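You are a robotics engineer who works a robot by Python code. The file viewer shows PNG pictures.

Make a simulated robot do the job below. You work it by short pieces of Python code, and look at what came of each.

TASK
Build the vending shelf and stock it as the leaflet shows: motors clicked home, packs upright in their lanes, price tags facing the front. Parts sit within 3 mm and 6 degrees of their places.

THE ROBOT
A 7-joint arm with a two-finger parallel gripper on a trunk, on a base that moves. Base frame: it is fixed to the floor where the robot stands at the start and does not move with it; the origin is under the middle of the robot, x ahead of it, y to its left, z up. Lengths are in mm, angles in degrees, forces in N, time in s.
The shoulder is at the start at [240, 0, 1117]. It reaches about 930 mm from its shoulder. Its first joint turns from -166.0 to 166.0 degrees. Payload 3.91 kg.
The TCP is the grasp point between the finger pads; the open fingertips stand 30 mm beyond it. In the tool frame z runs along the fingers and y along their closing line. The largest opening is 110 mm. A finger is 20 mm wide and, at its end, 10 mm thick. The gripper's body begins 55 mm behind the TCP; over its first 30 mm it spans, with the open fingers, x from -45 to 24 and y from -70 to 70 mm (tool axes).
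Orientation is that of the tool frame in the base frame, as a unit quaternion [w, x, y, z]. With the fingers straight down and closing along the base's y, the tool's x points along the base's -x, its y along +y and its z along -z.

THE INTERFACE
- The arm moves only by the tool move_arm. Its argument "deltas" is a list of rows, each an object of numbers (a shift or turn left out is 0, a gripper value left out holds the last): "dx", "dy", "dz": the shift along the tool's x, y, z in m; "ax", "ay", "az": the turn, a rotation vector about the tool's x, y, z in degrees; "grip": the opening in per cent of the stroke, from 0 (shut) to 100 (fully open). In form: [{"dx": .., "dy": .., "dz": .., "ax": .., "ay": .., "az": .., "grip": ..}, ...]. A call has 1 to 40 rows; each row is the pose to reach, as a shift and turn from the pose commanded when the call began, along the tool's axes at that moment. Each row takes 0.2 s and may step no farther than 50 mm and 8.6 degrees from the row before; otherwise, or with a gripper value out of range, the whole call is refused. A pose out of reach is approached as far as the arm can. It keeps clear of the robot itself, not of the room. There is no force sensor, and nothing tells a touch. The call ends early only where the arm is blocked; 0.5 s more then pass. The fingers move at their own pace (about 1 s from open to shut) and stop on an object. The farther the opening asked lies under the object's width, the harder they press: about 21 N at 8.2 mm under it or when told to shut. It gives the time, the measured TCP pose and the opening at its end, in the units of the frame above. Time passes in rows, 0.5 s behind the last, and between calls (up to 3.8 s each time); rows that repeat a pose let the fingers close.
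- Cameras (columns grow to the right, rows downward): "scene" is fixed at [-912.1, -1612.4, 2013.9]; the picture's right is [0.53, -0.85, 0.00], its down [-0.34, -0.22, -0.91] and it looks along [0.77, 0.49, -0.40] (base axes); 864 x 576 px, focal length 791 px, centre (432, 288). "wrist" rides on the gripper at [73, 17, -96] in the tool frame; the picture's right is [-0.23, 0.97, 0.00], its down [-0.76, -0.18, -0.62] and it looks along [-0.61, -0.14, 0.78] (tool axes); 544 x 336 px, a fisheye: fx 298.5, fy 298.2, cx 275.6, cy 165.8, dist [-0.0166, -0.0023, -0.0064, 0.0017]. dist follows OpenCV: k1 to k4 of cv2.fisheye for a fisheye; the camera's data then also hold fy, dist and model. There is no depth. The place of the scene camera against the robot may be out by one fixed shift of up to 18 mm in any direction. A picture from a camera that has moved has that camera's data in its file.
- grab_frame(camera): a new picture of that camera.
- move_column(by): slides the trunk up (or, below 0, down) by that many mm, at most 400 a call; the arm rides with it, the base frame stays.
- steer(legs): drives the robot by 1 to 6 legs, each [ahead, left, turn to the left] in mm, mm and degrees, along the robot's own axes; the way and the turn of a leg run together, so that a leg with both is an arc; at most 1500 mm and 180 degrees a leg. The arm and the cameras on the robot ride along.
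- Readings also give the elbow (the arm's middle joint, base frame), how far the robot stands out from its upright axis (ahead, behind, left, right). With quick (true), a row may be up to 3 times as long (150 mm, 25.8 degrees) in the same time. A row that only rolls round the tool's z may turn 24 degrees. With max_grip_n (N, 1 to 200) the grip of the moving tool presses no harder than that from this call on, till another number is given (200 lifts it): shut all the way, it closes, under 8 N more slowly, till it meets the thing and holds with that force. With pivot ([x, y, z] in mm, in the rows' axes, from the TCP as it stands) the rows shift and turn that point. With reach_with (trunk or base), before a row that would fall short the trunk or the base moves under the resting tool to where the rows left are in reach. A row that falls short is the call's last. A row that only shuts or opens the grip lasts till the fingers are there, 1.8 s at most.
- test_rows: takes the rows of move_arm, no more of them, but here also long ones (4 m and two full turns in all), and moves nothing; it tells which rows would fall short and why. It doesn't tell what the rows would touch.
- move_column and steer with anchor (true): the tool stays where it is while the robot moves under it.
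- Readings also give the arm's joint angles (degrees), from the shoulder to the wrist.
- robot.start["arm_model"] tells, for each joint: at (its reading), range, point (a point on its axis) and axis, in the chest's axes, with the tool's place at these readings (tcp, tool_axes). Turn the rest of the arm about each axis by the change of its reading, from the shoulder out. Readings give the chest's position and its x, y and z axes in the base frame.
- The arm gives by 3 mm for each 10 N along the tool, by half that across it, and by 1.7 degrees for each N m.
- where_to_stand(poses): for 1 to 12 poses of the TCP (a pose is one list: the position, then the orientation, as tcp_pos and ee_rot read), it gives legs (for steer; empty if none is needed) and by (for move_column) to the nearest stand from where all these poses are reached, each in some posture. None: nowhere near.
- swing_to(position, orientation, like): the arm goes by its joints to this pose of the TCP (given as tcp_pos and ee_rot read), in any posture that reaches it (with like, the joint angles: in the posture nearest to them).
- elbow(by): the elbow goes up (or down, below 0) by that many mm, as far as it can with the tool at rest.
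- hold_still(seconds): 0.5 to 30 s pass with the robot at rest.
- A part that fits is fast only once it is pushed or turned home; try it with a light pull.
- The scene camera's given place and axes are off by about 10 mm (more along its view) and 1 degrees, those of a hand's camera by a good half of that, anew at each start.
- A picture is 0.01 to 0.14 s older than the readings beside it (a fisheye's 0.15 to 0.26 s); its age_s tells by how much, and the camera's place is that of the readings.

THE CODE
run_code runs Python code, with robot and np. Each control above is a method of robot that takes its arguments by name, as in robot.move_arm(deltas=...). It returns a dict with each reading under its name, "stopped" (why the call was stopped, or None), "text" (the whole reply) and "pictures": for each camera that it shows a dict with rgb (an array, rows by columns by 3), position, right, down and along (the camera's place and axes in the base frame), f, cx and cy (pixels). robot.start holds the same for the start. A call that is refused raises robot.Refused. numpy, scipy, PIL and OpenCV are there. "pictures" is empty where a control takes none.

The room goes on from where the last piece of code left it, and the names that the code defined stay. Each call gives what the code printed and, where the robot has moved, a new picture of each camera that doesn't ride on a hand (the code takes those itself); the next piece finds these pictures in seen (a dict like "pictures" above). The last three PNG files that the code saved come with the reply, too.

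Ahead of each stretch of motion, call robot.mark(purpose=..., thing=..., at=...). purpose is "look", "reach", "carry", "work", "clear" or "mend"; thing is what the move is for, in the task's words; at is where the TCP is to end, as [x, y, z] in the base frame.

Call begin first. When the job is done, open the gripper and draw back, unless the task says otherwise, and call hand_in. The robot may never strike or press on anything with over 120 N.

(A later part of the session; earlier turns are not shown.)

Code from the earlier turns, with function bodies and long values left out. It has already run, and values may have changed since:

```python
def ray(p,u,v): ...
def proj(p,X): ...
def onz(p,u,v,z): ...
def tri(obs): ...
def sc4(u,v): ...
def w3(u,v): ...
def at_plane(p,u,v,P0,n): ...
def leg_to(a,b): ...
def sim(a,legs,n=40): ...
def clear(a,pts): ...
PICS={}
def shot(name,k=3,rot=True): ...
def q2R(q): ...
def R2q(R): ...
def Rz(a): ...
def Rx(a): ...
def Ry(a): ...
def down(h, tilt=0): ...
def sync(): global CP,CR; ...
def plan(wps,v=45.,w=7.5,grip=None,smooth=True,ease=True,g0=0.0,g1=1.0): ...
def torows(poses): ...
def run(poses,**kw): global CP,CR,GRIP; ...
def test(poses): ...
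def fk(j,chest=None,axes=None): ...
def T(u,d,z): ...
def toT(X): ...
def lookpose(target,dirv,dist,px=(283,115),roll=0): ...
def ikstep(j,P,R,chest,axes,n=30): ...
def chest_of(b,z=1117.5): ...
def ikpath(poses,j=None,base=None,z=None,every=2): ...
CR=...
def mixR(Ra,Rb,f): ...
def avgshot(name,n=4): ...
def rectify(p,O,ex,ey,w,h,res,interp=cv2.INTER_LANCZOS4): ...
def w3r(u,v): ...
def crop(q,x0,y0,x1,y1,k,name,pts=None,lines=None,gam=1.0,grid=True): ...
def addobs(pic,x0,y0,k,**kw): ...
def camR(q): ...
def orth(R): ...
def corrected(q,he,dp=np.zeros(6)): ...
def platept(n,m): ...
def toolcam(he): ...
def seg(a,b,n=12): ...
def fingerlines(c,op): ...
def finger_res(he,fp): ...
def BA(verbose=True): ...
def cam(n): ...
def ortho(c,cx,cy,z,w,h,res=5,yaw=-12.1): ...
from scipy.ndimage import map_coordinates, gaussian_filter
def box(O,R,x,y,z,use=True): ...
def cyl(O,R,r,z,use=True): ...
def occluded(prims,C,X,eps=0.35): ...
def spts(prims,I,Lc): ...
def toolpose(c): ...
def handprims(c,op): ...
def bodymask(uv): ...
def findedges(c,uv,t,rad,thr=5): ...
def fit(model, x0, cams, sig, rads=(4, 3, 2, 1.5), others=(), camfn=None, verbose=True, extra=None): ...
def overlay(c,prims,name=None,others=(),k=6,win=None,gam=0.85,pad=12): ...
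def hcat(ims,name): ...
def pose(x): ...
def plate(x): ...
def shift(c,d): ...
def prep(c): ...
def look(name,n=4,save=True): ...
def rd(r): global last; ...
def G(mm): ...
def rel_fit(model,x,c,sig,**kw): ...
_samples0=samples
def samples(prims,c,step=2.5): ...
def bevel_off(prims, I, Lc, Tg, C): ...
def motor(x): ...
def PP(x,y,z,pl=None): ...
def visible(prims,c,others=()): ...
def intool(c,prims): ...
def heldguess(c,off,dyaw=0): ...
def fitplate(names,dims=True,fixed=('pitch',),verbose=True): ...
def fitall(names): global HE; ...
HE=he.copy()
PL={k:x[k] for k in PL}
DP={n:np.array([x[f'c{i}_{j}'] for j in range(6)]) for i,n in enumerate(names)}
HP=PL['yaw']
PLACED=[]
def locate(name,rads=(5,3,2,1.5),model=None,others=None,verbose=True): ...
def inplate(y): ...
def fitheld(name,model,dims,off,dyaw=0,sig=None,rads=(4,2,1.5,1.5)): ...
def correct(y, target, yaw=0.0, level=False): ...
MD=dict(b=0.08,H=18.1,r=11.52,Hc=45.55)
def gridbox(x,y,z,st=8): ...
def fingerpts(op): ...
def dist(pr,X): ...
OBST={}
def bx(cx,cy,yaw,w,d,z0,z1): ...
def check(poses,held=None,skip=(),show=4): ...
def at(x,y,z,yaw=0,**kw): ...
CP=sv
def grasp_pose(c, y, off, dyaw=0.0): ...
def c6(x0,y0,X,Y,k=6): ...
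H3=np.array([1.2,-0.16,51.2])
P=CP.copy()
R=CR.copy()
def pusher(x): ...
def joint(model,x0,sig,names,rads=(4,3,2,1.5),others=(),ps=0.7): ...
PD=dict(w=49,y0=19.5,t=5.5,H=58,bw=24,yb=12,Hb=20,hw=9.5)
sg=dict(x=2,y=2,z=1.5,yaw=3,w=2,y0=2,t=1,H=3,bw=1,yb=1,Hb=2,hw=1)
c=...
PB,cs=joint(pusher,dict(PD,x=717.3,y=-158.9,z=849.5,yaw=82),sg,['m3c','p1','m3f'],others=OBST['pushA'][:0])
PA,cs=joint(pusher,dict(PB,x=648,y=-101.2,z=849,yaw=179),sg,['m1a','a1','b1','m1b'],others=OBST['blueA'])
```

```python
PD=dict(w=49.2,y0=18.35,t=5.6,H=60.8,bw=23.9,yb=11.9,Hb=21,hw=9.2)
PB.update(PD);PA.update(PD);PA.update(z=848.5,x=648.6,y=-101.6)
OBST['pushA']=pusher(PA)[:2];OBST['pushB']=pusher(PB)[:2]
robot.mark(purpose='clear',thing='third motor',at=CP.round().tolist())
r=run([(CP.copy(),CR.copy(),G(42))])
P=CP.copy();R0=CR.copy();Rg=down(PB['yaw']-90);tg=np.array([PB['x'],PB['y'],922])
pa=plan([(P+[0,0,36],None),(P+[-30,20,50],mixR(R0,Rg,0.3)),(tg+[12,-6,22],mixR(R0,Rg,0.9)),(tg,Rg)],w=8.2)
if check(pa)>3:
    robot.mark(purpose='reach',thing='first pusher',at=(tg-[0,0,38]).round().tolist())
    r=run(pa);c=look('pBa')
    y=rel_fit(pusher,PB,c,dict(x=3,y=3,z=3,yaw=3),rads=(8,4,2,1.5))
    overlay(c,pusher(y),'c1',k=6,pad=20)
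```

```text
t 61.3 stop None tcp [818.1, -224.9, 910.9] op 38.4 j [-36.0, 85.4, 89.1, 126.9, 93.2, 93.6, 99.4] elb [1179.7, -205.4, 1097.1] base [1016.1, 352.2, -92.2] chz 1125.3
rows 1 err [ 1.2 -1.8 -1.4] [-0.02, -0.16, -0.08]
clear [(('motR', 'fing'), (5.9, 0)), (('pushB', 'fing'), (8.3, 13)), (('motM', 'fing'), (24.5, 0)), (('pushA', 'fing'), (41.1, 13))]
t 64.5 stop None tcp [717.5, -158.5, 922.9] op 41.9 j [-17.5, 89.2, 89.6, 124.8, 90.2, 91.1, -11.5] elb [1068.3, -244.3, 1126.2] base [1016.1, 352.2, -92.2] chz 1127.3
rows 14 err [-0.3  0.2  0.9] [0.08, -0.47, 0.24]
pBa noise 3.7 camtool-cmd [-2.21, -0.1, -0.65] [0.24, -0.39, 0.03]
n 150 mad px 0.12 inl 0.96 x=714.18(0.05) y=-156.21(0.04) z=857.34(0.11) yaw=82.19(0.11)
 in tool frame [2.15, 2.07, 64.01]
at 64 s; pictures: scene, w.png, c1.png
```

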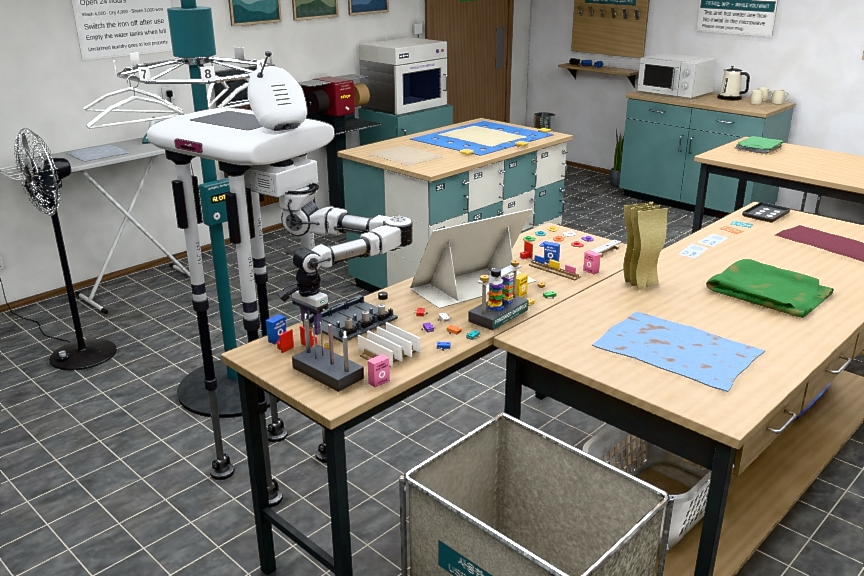

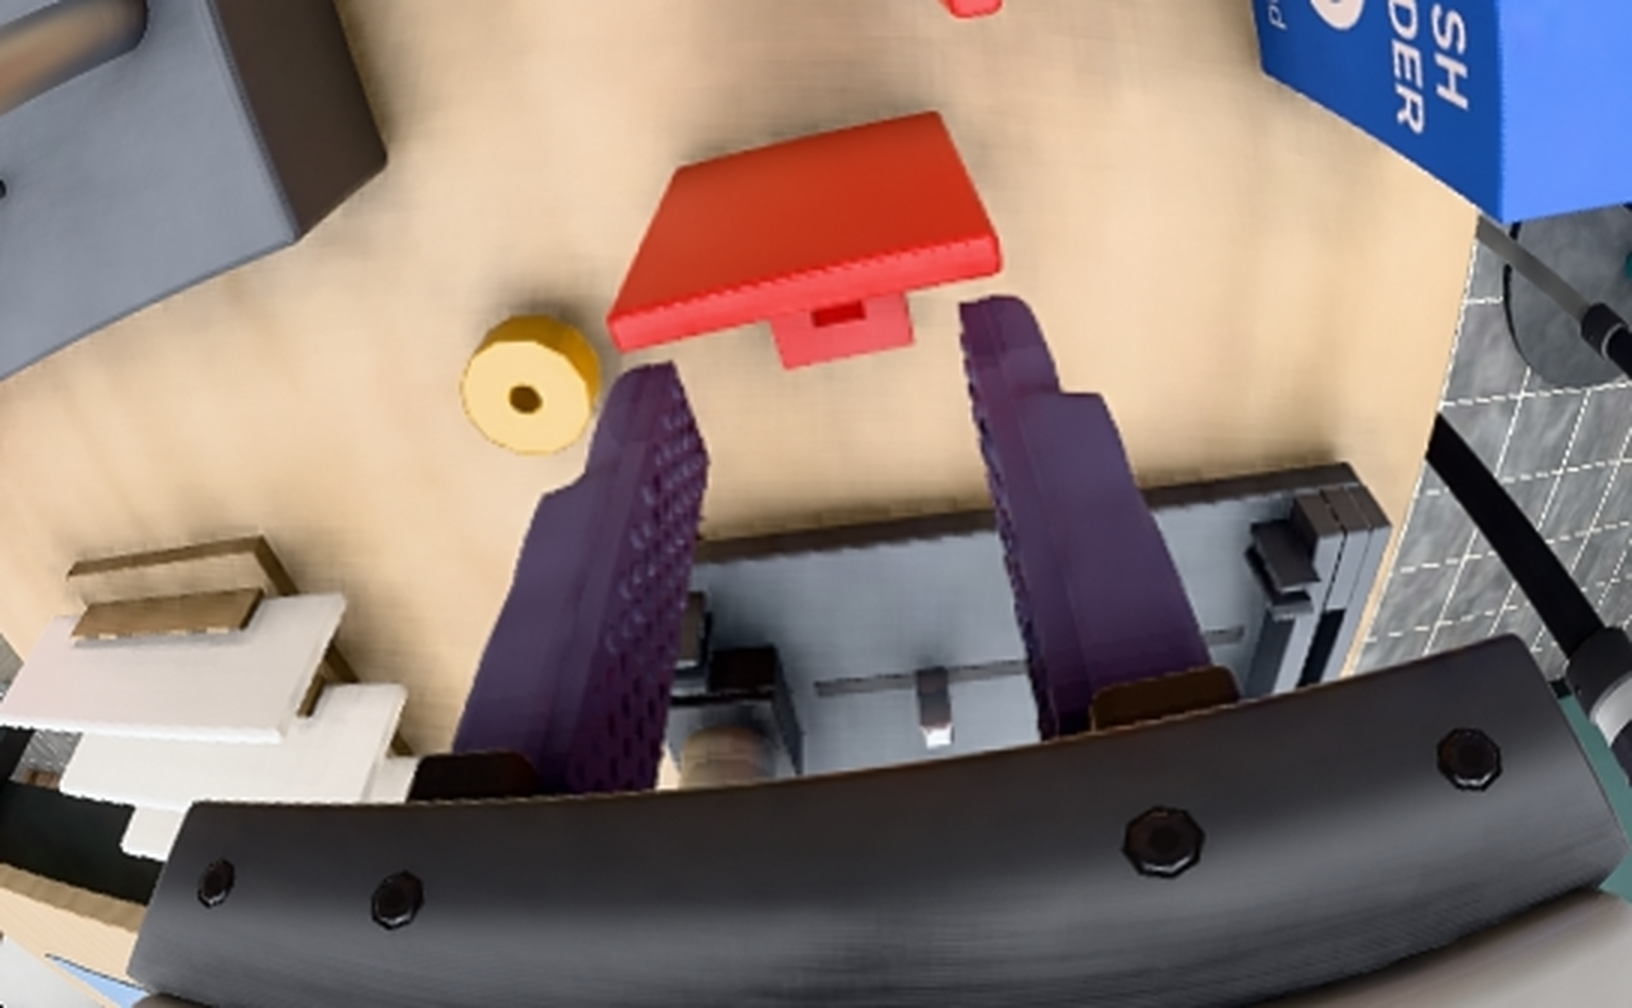

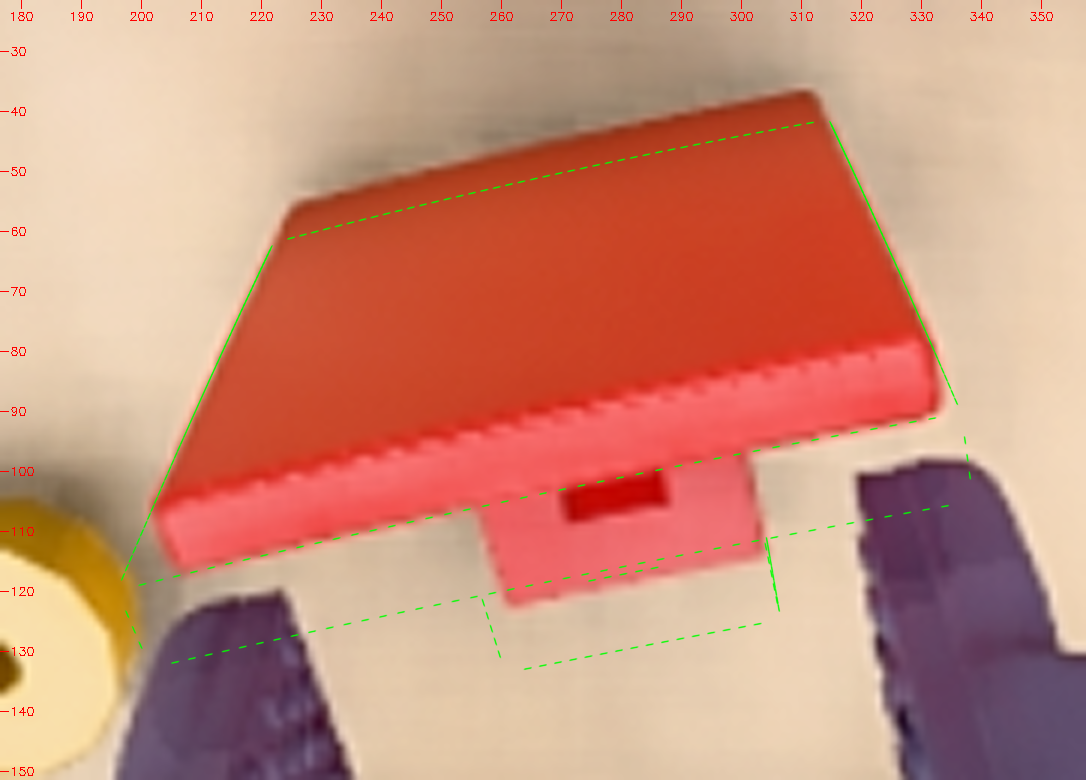

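```python
def coarse(model,x,c,rng=(5,5,0),st=0.8,others=(),yaws=(0,)):
    if '_g' not in c:
        f=gaussian_filter(c['rgb'].astype(float),(1,1,0));c['_g']=(np.gradient(f,axis=1),np.gradient(f,axis=0))
    gx,gy=c['_g'];best=(-1,None)
    for dyaw in yaws:
        y=dict(x,yaw=x['yaw']+dyaw);pr=model(y);I,Lc,uv,t=visible(pr,c,others);X,_=spts(pr,I,Lc);n=np.c_[-t[:,1],t[:,0]]
        ax=[np.arange(-int(a/st),int(a/st)+1)*st for a in rng];D=np.stack(np.meshgrid(*ax,indexing='ij'),-1).reshape(-1,3)
        U=proj(c,X[None]+D[:,None]);iu=np.clip(np.round(U[...,0]).astype(int),0,543);iv=np.clip(np.round(U[...,1]).astype(int),0,335)
        g=np.linalg.norm(gx[iv,iu]*n[None,:,0,None]+gy[iv,iu]*n[None,:,1,None],axis=2);S=np.minimum(g,14).mean(1);k=S.argmax()
        if S[k]>best[0]: best=(S[k],dict(y,x=y['x']+D[k,0],y=y['y']+D[k,1],z=y['z']+D[k,2]))
    return best[1]
y=coarse(pusher,dict(PB,z=848.5),c,(5,5,1.7))
y=rel_fit(pusher,y,c,dict(x=3,y=3,z=3,yaw=3),rads=(3,2,1.5))
y2=rel_fit(pusher,y,c,dict(x=3,y=3,z=3,yaw=3,w=.5,y0=.5,t=.5,H=1,bw=.2,yb=.2,Hb=1,hw=.3),rads=(2,1.5))
overlay(c,pusher(y2),'c1',k=6,pad=20)
```

```text
n 273 mad px 0.14 inl 0.9 x=714.20(0.04) y=-156.25(0.03) z=846.37(0.10) yaw=82.07(0.08)
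 in tool frame [2.2, 1.97, 74.98]
n 275 mad px 0.11 inl 0.98 x=713.47(0.42) y=-156.11(0.13) z=846.38(0.91) yaw=82.31(0.08) w=49.24(0.28) y0=18.06(0.26) t=5.17(0.06) H=61.35(0.37) bw=23.89(0.14) yb=11.78(0.13) Hb=22.61(0.50) hw=9.18(0.18)
 in tool frame [2.94, 2.01, 74.96]
at 64 s; pictures: c1.png
```

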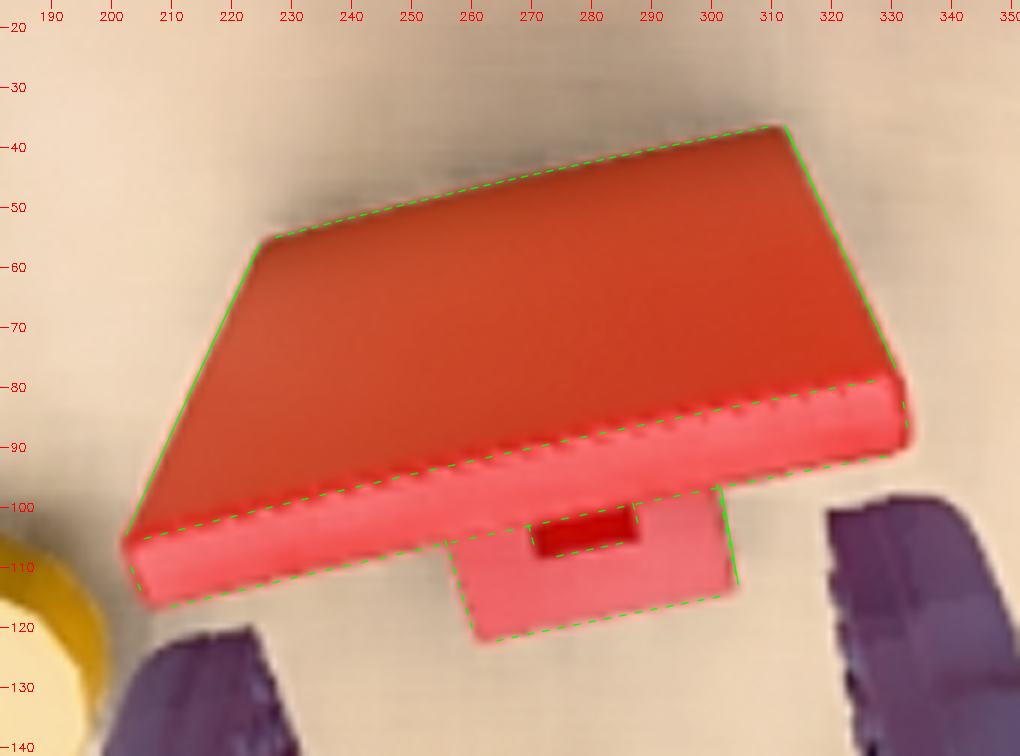

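```python
def samples(prims,c,step=2.5):
    I,Lc,Tg=_samples0(prims,c,step);Lc=Lc.copy()
    keep=np.ones(len(I),bool)
    for i,p in enumerate(prims):
        if p[4]=='side': keep&=~((I==i)&(Tg[:,2]==0))
        if isinstance(p[4],float) and p[0]=='b':
            k,cen,h,R,b=p;o=R.T@(c['position']-cen)
            for j in np.where(I==i)[0]:
                a=int(Tg[j].argmax());ax=[(1,2),(0,2),(0,1)][a];v=np.array([Lc[j,q]*o[q]-h[q] for q in ax])
                m=np.array([.707,.707]) if (v>0).all() else np.abs(v[::-1])/np.linalg.norm(v)
                for q,mm in zip(ax,m): Lc[j,q]*=(h[q]-b*(1-mm))/h[q]
    return I[keep],Lc[keep],Tg[keep]
PBEV=1.0
def pusher(x):
    O,R=pose(x);w=x['w']/2;b=x['bw']/2;h=x['hw']/2
    return [box(O,R,(-w,w),(x['y0'],x['y0']+x['t']),(0,x['H']),PBEV),box(O,R,(-b,b),(-x['yb'],x['y0']+.5),(0,x['Hb'])),box(O,R,(-h,h),(-h,h),(x['Hb'],x['Hb']+0.1),'top')]
for PBEV in(1.0,1.5):
    xx,cs=joint(pusher,dict(PB,x=716,y=-157.5,z=848.5,w=50,t=6,y0=18,H=62,Hb=22),dict(sg,z=2),['m3c','p1','m3f'],rads=(5,3,2,1.5))
    xx,cs=joint(pusher,dict(PA,w=50,t=6,y0=18,H=62,Hb=22,z=847),dict(sg,z=2),['m1a','a1','b1','m1b'],others=OBST['blueA'],rads=(4,3,2,1.5))
    y2=rel_fit(pusher,dict(y,w=50,t=6,y0=18,H=62,Hb=22,bw=24,yb=12),c,dict(x=3,y=3,z=3,yaw=3,w=.5,y0=.5,t=.5,H=1,bw=.1,yb=.2,Hb=1,hw=.3),rads=(3,2,1.5))
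```

```text
{'w': 49.64, 'y0': 18.03, 't': 6.46, 'H': 60.94, 'bw': 23.65, 'yb': 11.78, 'Hb': 21.27, 'hw': 8.93, 'x': 716.89, 'y': -158.67, 'z': 848.45, 'yaw': 82.35}
{'w': 49.4, 'y0': 18.5, 't': 5.76, 'H': 61.46, 'bw': 23.53, 'yb': 11.73, 'Hb': 21.88, 'hw': 9.18, 'x': 648.31, 'y': -100.7, 'z': 848.33, 'yaw': 174.16}
n 133 mad px 0.1 inl 0.94 x=713.68(0.36) y=-156.26(0.11) z=846.50(0.99) yaw=82.39(0.10) w=50.27(0.28) y0=17.88(0.39) t=5.86(0.39) H=61.49(0.40) bw=24.01(0.09) yb=11.87(0.13) Hb=21.94(0.83) hw=9.29(0.20)
 in tool frame [2.71, 1.88, 74.85]
{'w': 49.81, 'y0': 17.89, 't': 6.0, 'H': 61.63, 'bw': 23.66, 'yb': 11.76, 'Hb': 21.31, 'hw': 8.93, 'x': 716.85, 'y': -158.59, 'z': 848.38, 'yaw': 82.34}
{'w': 49.56, 'y0': 18.51, 't': 6.13, 'H': 61.8, 'bw': 23.6, 'yb': 11.74, 'Hb': 22.21, 'hw': 9.19, 'x': 648.33, 'y': -101.18, 'z': 847.54, 'yaw': 173.93}
n 88 mad px 0.08 inl 1.0 x=713.63(0.40) y=-156.22(0.13) z=846.59(1.18) yaw=82.15(0.15) w=50.00(0.50) y0=17.92(0.39) t=5.92(0.39) H=62.00(1.00) bw=24.02(0.10) yb=11.87(0.13) Hb=21.93(0.89) hw=9.30(0.20)
 in tool frame [2.76, 1.93, 74.76]
at 64 s; pictures: none, as the robot has not moved
```

```python
_occ0=occluded
def occluded(prims,C,X,eps=0.35):
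    return _occ0([(k,c,h-(u if isinstance(u,float) else 0),R,u) for k,c,h,R,u in prims],C,X,eps)
PD=dict(w=50,t=6,y0=18,H=62,Hb=22,bw=23.9,yb=11.9,hw=9.2)
for PBEV in(0.8,1.6,1.2):
    y2=rel_fit(pusher,dict(y,**PD),c,dict(x=3,y=3,z=3,yaw=3),rads=(3,2,1.5))
tg,Rg=grasp_pose(c,y2,(0,0,35),-90)
pa=plan([(tg,Rg)],v=22);check(pa)
r=run(pa+[(tg,Rg,0)]);c=look('pBb',save=False)
def fitheld(name,model,dims,off,dyaw=0,sig=None,rads=(3,2,1.5,1.5),rng=(3,3,2)):
    q=dict(PICS[name]);q['held']=None;c=prep(corrected(q,HE,DP.get(name,np.zeros(6))))
    x=dict(dims,**heldguess(c,off,dyaw))
    if rng: x=coarse(model,x,c,rng,0.5)
    y=rel_fit(model,x,c,sig or dict(x=2,y=2,z=2,yaw=1),rads=rads)
    PICS[name]['held']=intool(c,model(y));p,e=inplate(y);print(' in plate',p.round(2).tolist(),e.round(2).tolist());return y
ym=fitheld('pBb',pusher,PD,(0,0,35),dyaw=90)
overlay(c,pusher(ym),'c1',k=6,pad=20)
```

```text
n 276 mad px 0.15 inl 0.86 x=714.33(0.04) y=-156.37(0.03) z=845.06(0.11) yaw=82.40(0.08)
 in tool frame [2.06, 1.86, 76.29]
n 280 mad px 0.13 inl 0.96 x=713.81(0.04) y=-156.27(0.03) z=846.14(0.09) yaw=82.35(0.07)
 in tool frame [2.58, 1.89, 75.2]
n 278 mad px 0.14 inl 0.97 x=714.08(0.04) y=-156.33(0.03) z=845.51(0.10) yaw=82.35(0.07)
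 in tool frame [2.31, 1.87, 75.84]
clear [(('pushB', 'fing'), (6.2, 2)), (('blueA', 'body'), (20.1, 2)), (('pushB', 'body'), (25.7, 2)), (('pushA', 'body'), (36.6, 2))]
t 66.4 stop None tcp [716.4, -157.5, 881.6] op 23.4 j [-17.3, 86.6, 95.0, 124.6, 95.7, 87.8, -11.9] elb [1066.3, -243.0, 1101.8] base [1016.1, 352.2, -92.2] chz 1127.3
rows 4 err [ 0.3 -1.1  0.4] [0.0, 0.0, -0.12]
pBb noise 3.5 camtool-cmd [-0.74, -2.02, -0.73] [0.02, -0.03, 0.03]
n 318 mad px 0.13 inl 0.95 x=714.97(0.03) y=-158.51(0.02) z=846.32(0.04) yaw=83.21(0.05)
 in tool frame [0.34, -0.17, 34.1]
 in plate [-186.31, -9.8, -14.77] [95.26, -0.02, -0.03]
at 66 s; pictures: scene, c1.png
```

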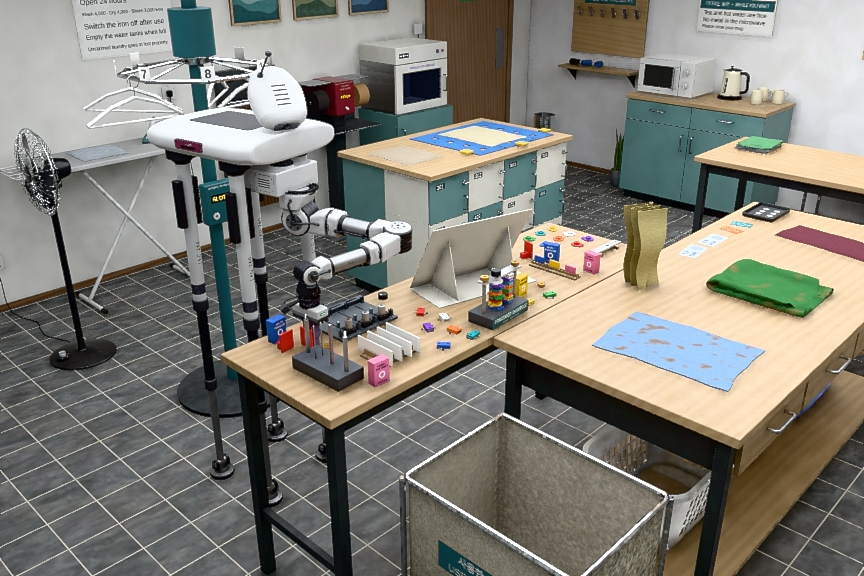

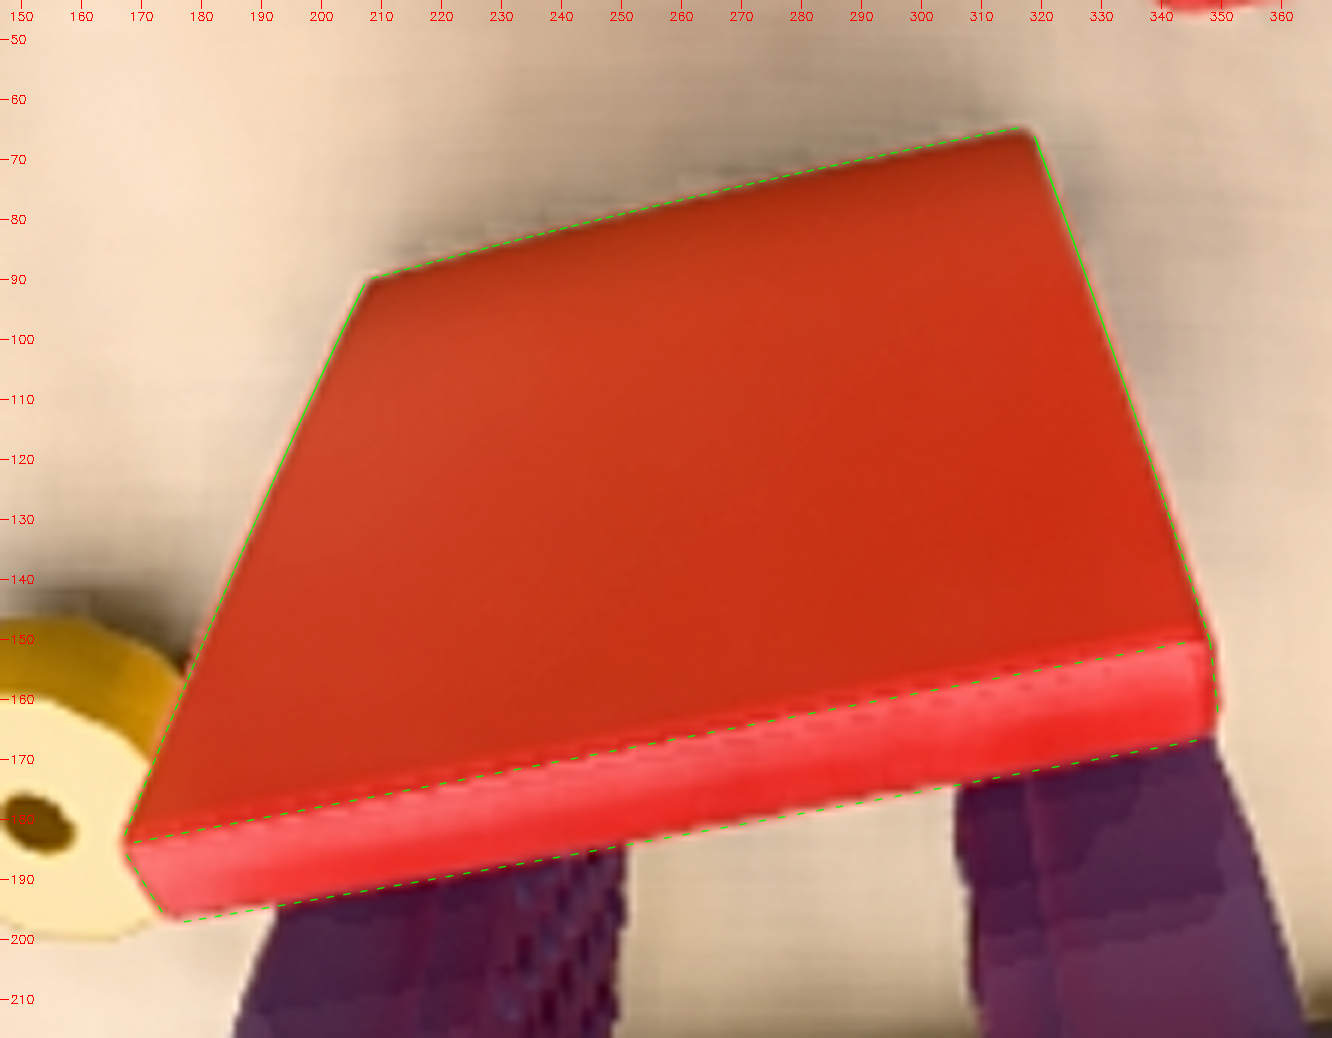

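```python
OBST.pop('pushB');OBST['shelf']=[p for p in plate(PL)]
HB=np.array([0.34,-0.17,34.1])
Rg=down(HP-90-0.9-0.35);tg=PP(0,0,27)-Rg@HB+[-2,2.5,-2];R0=CR.copy();P=CP.copy()
pa=plan([(P+[3,0,42],mixR(R0,Rg,0.03)),(P+[45,-5,66],mixR(R0,Rg,0.3)),(tg+[-25,5,20],mixR(R0,Rg,0.9)),(tg,Rg)],w=8.2)
if check(pa,PICS['pBb']['held'][:2])>3:
    robot.mark(purpose='carry',thing='first pusher',at=(tg-[0,0,27]).round().tolist())
    r=run(pa);look('pBc');PICS['pBc']['held']=PICS['pBb']['held'];c=locate('pBc',model=plate(PL)+sum(PLACED,[]),others=[],rads=(7,4,2,1.5));ym=fitheld('pBc',pusher,PD,HB,dyaw=91)
    overlay(c,plate(PL)+sum(PLACED,[]),'c1',k=3,win=(0,0,544,280))
```

```text
clear [(('shelf', 'held'), (5.4, 13)), (('shelf', 'fing'), (11.4, 13)), (('pushA', 'held'), (24.7, 0)), (('motR', 'fing'), (25.0, 10))]
t 69.7 stop None tcp [897.6, -185.4, 919.3] op 23.4 j [-51.5, 87.2, 88.7, 139.2, 90.7, 92.9, 103.3] elb [1255.9, -148.9, 1106.6] base [1016.1, 352.2, -92.2] chz 1124.1
rows 14 err [ 0.3  0.3 -0.9] [0.09, 0.07, 0.23]
pBc noise 4.2 camtool-cmd [2.14, 0.56, -1.23] [0.02, -0.01, 0.24]
n 961 mad px 0.24 inl 0.92 c0=1.28(0.06) c1=-1.10(0.10) c2=2.86(0.05) c3=0.32(0.03) c4=0.14(0.02) c5=0.15(0.01)
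 tool-cmd [3.38, -0.13, 1.34] [0.35, 0.13, 0.38]
n 317 mad px 0.18 inl 0.97 x=900.55(0.03) y=-185.22(0.03) z=887.52(0.04) yaw=-12.11(0.06)
 in tool frame [0.37, -0.15, 34.02]
 in plate [0.76, 2.82, 26.43] [-0.06, 0.2, 0.31]
at 70 s; pictures: scene, w.png, c1.png
```

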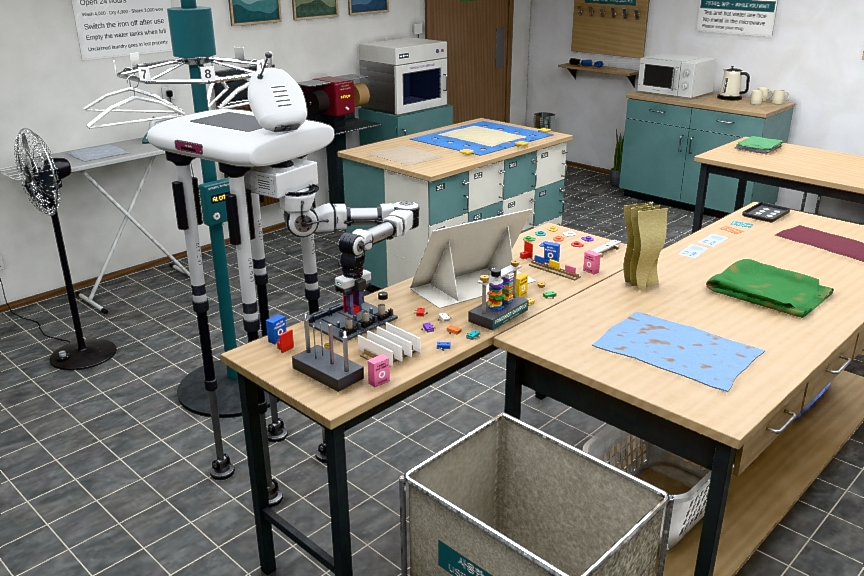

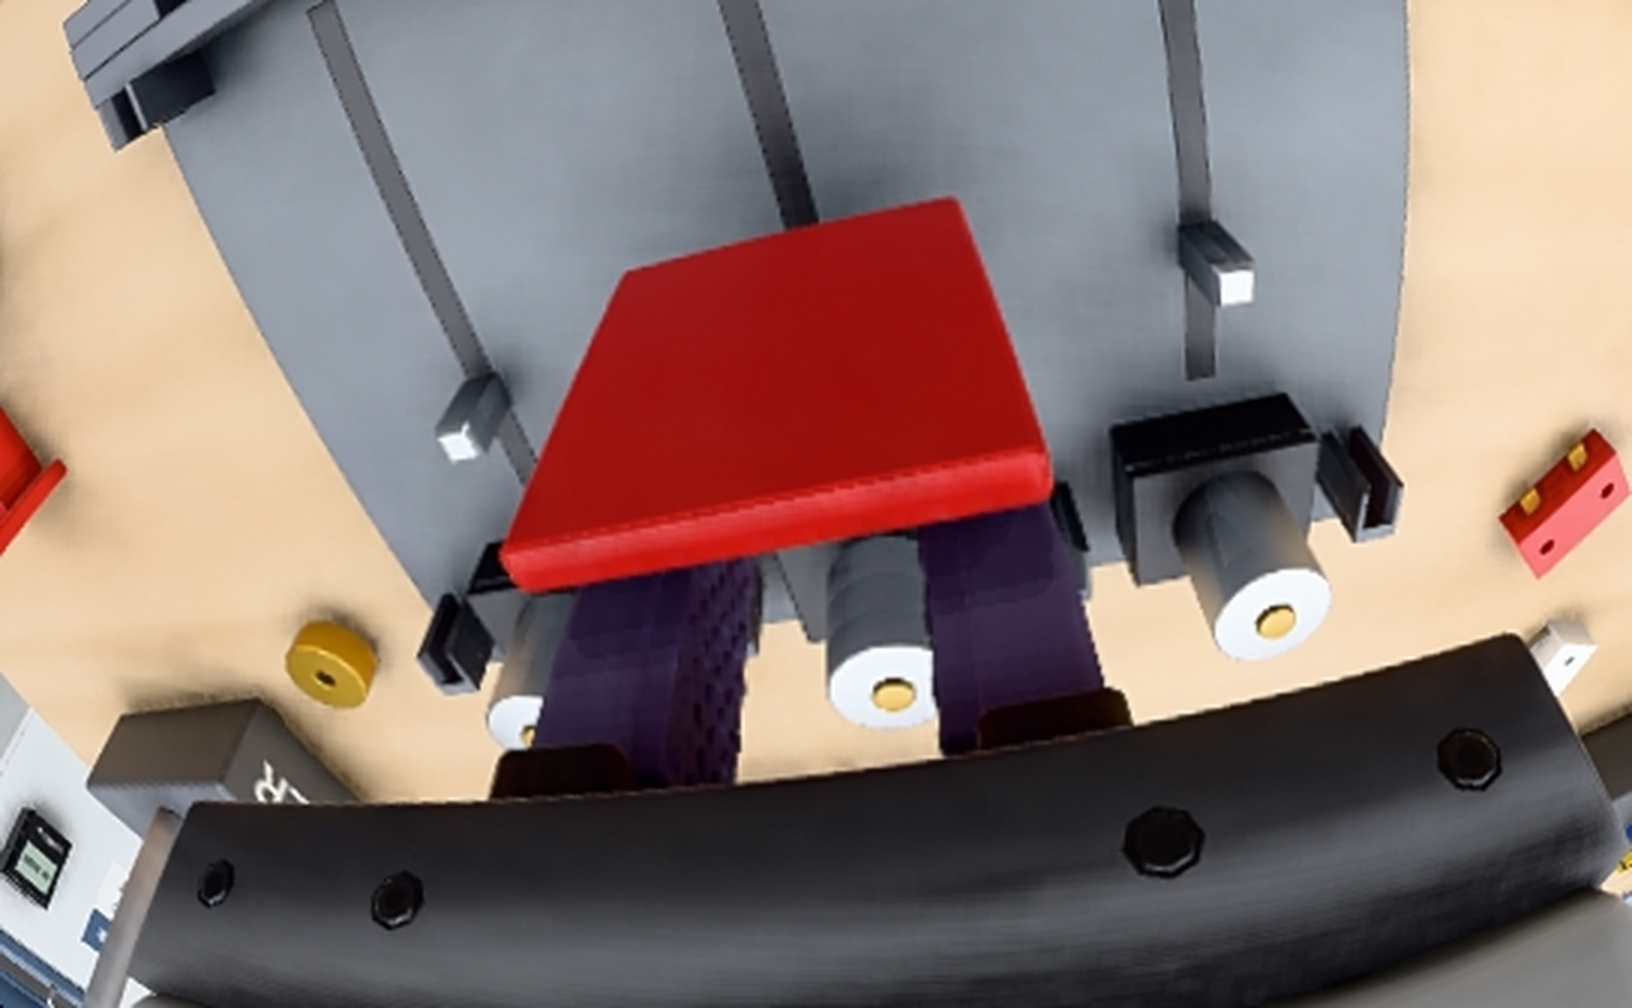

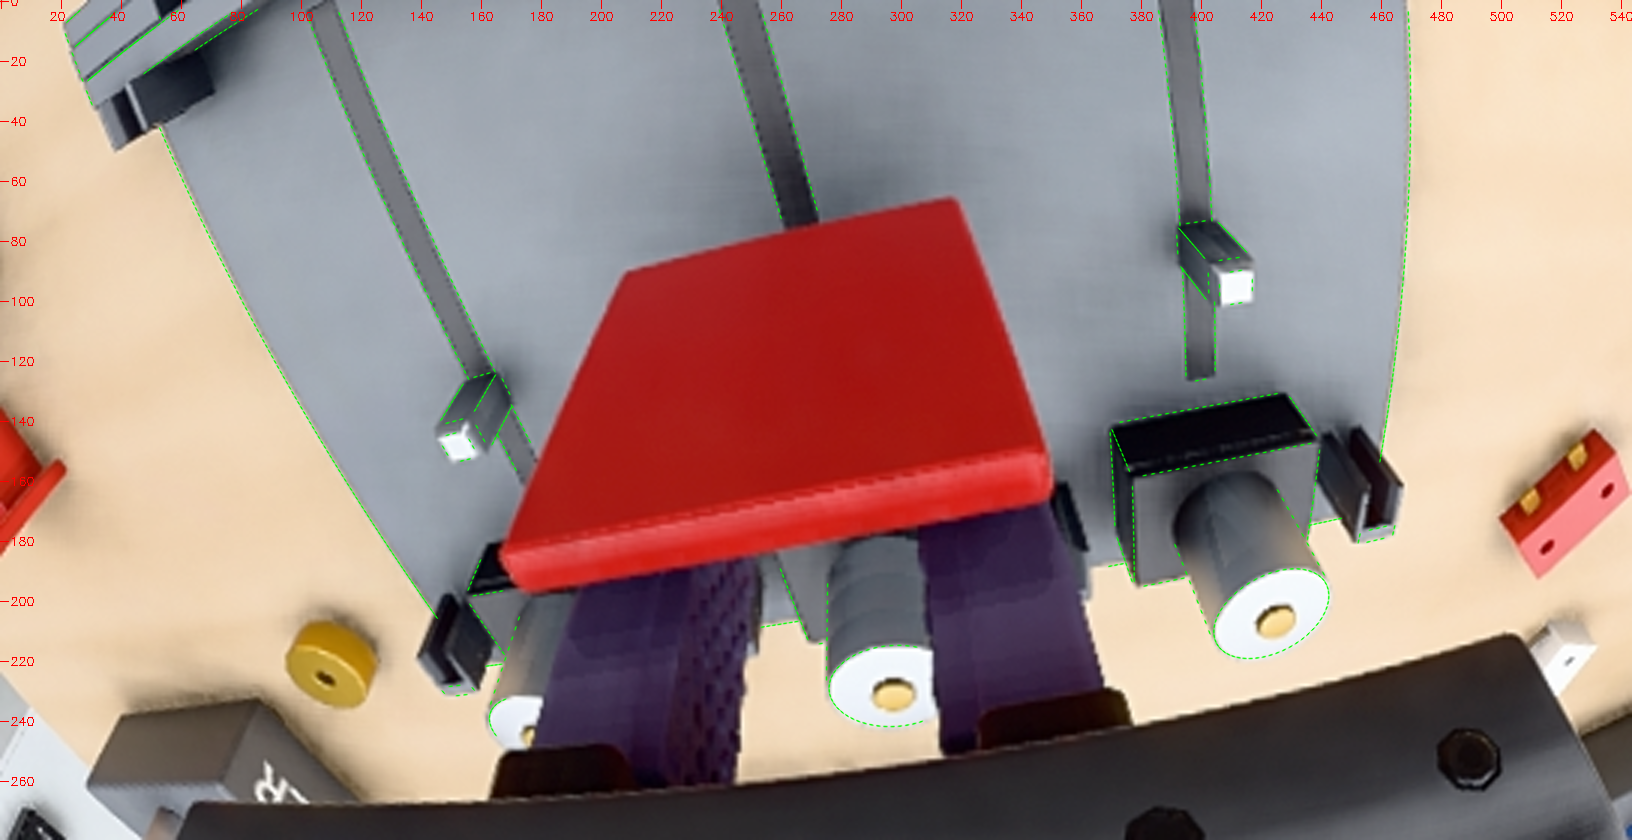

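```python
P,R=correct(ym,(0,0,12))
robot.mark(purpose='work',thing='first pusher',at=(P-[0,0,12]).round().tolist())
r=run([(P+[0,0,12],R,None),(P+[0,0,9],R,None),(P+[0,0,4.5],R,None),(P,R,None)])
def scene_model(): return plate(PL)+sum(PLACED,[])
def recheck(name,prev,model,dims,off,dyaw,save=False,**kw):
    look(name,save=save);PICS[name]['held']=PICS[prev]['held'];c=locate(name,model=scene_model(),others=[],rads=(7,4,2,1.5));return c,fitheld(name,model,dims,off,dyaw=dyaw,**kw)
c,ym=recheck('pBd','pBc',pusher,PD,HB,91)
```

```text
t 71.1 stop None tcp [896.0, -189.4, 906.0] op 23.4 j [-51.3, 86.5, 91.1, 138.6, 93.0, 91.9, 103.9] elb [1260.1, -150.7, 1103.4] base [1016.1, 352.2, -92.2] chz 1124.1
rows 4 err [ 0.  -1.1  0.2] [0.11, 0.23, -0.08]
pBd noise 5.6 camtool-cmd [0.91, -1.74, 0.35] [0.18, 0.05, -0.06]
n 1008 mad px 0.26 inl 0.88 c0=2.44(0.05) c1=1.11(0.08) c2=0.06(0.04) c3=0.03(0.03) c4=0.01(0.02) c5=0.17(0.01)
 tool-cmd [3.52, -0.68, 0.38] [0.21, 0.06, 0.11]
n 318 mad px 0.13 inl 0.97 x=899.42(0.03) y=-188.43(0.02) z=872.17(0.04) yaw=-12.30(0.06)
 in tool frame [0.4, -0.14, 33.97]
 in plate [0.32, -0.55, 11.08] [-0.25, 0.1, 0.19]
at 71 s; pictures: scene
```

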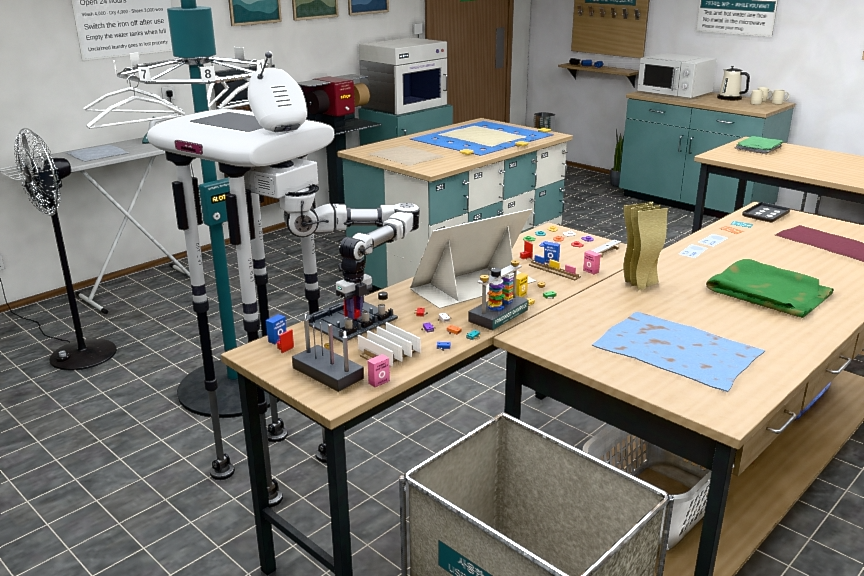

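```python
P=CP.copy()+[0,0.3,0];R=CR.copy()
r=run([(P-[0,0,d],R,None) for d in(5,10,14,17,17,17,13,9)])
c,ym=recheck('pBe','pBc',pusher,PD,HB,91)
```

```text
t 73.1 stop None tcp [896.0, -188.1, 897.4] op 23.4 j [-51.3, 86.1, 92.6, 138.6, 94.4, 91.1, 104.0] elb [1257.1, -151.4, 1096.9] base [1016.1, 352.2, -92.2] chz 1124.0
rows 8 err [ 0.  -0.1  0.6] [0.11, 0.23, -0.08]
pBe noise 9.1 camtool-cmd [1.89, -1.13, -0.05] [0.07, -0.0, -0.06]
n 993 mad px 0.28 inl 0.86 c0=1.48(0.05) c1=0.06(0.07) c2=-1.09(0.04) c3=0.17(0.03) c4=0.07(0.02) c5=0.19(0.01)
 tool-cmd [3.48, -0.91, -1.3] [0.24, 0.06, 0.12]
n 318 mad px 0.14 inl 0.98 x=899.33(0.03) y=-188.34(0.03) z=861.53(0.04) yaw=-12.45(0.06)
 in tool frame [0.39, -0.17, 33.93]
 in plate [0.22, -0.48, 0.44] [-0.4, 0.11, 0.22]
at 73 s; pictures: scene
```

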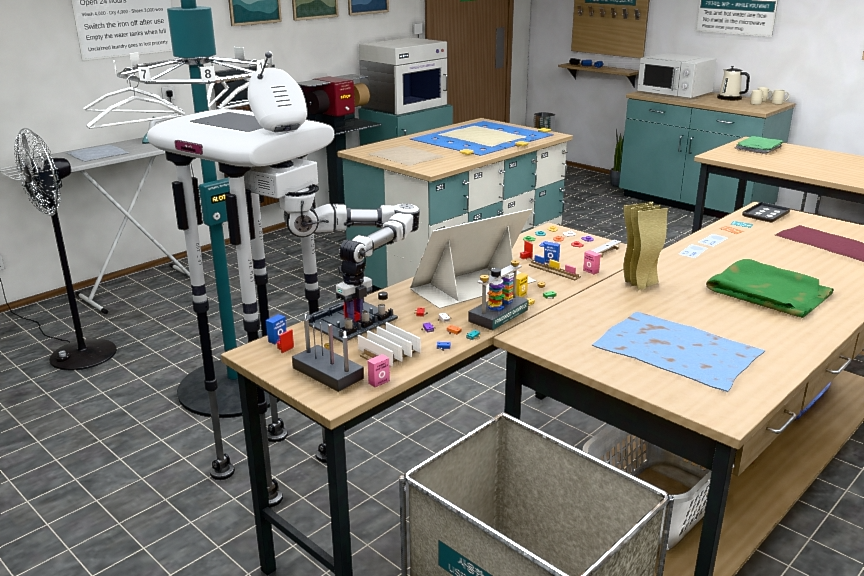

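```python
robot.mark(purpose='clear',thing='first pusher',at=CP.round().tolist())
r=run([(CP.copy(),CR.copy(),G(42))])
look('pBf',save=False);PICS['pBf']['held']=PICS['pBc']['held'];c=locate('pBf',model=scene_model(),others=[],rads=(7,4,2,1.5));ym=fitheld('pBf',pusher,PD,HB+[0,0,1],dyaw=91)
```

```text
t 73.8 stop None tcp [896.1, -188.2, 897.9] op 42.2 j [-51.2, 86.1, 92.6, 138.5, 94.4, 91.1, 103.9] elb [1253.3, -150.3, 1099.0] base [1016.1, 352.2, -92.2] chz 1124.1
rows 1 err [ 0.1 -0.2  1.1] [0.11, 0.23, -0.08]
pBf noise 3.5 camtool-cmd [2.16, -1.54, 0.5] [0.06, 0.08, -0.06]
n 922 mad px 0.27 inl 0.9 c0=0.37(0.05) c1=0.26(0.08) c2=0.40(0.04) c3=0.11(0.03) c4=0.02(0.02) c5=0.19(0.01)
 tool-cmd [2.71, -1.21, 0.78] [0.18, 0.09, 0.13]
n 308 mad px 0.23 inl 0.93 x=898.93(0.03) y=-188.18(0.03) z=860.51(0.05) yaw=-12.52(0.06)
 in tool frame [0.96, 0.08, 37.04]
 in plate [-0.21, -0.41, -0.58] [-0.46, 0.13, 0.15]
at 74 s; pictures: scene
```

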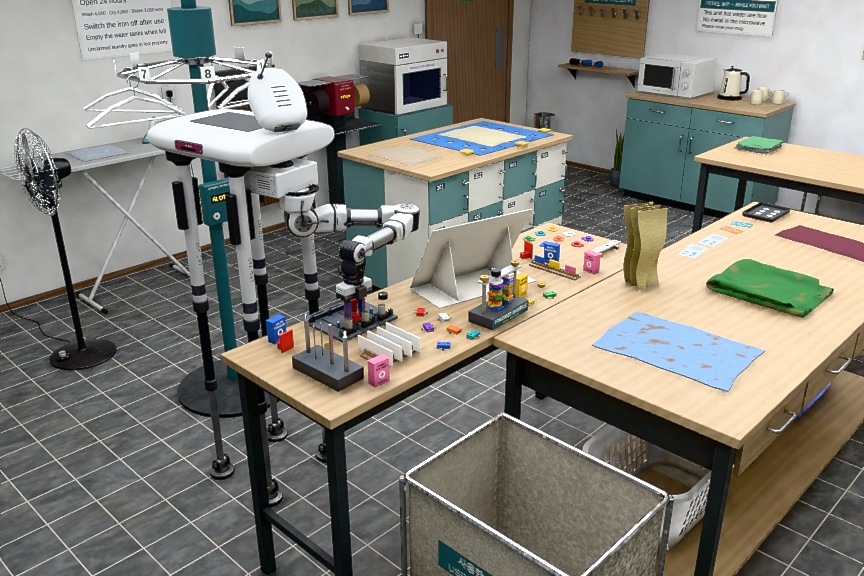

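```python
PLACED.append(pusher(at(0,0,0,**PD)));OBST['puM']=PLACED[-1][:2]
PA.update(PD);PA.update(x=648.3,y=-101.2,z=848,yaw=174);OBST['pushA']=pusher(PA)[:2]
P=CP.copy();R0=CR.copy();Rg=down(PA['yaw']+90);tg=np.array([PA['x'],PA['y'],922])
pa=plan([(P+[-2,0,38],None),(P+[-50,14,68],mixR(R0,Rg,0.2)),(tg+[45,-5,45],mixR(R0,Rg,0.9)),(tg+[3,0,25],Rg),(tg,Rg)])
if check(pa)>3:
    robot.mark(purpose='reach',thing='second pusher',at=(tg-[0,0,39]).round().tolist())
    r=run(pa);c=look('pAa')
    y=rel_fit(pusher,coarse(pusher,PA,c,(5,5,2.4),others=OBST['blueA']),c,dict(x=3,y=3,z=3,yaw=3),rads=(3,2,1.5),others=OBST['blueA'])
    overlay(c,pusher(y),'c1',k=6,pad=20,others=OBST['blueA'])
```

```text
clear [(('puM', 'fing'), (5.3, 0)), (('pushA', 'fing'), (8.0, 8)), (('shelf', 'fing'), (12.7, 0)), (('motM', 'fing'), (26.1, 0))]
t 76.0 stop None tcp [648.0, -101.8, 924.6] op 42.2 j [-3.1, 91.7, 90.1, 120.6, 88.2, 89.0, 66.5] elb [979.6, -249.3, 1132.4] base [1016.1, 352.2, -92.2] chz 1124.3
rows 9 err [-0.3 -0.6  2.6] [0.4, -0.1, -0.0]
pAa noise 4.2 camtool-cmd [1.16, -1.71, 1.35] [0.38, -0.2, -0.04]
n 213 mad px 0.18 inl 0.91 x=648.46(0.04) y=-102.09(0.10) z=843.01(0.14) yaw=174.02(0.09)
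 in tool frame [0.15, -1.31, 80.34]
at 76 s; pictures: scene, w.png, c1.png
```

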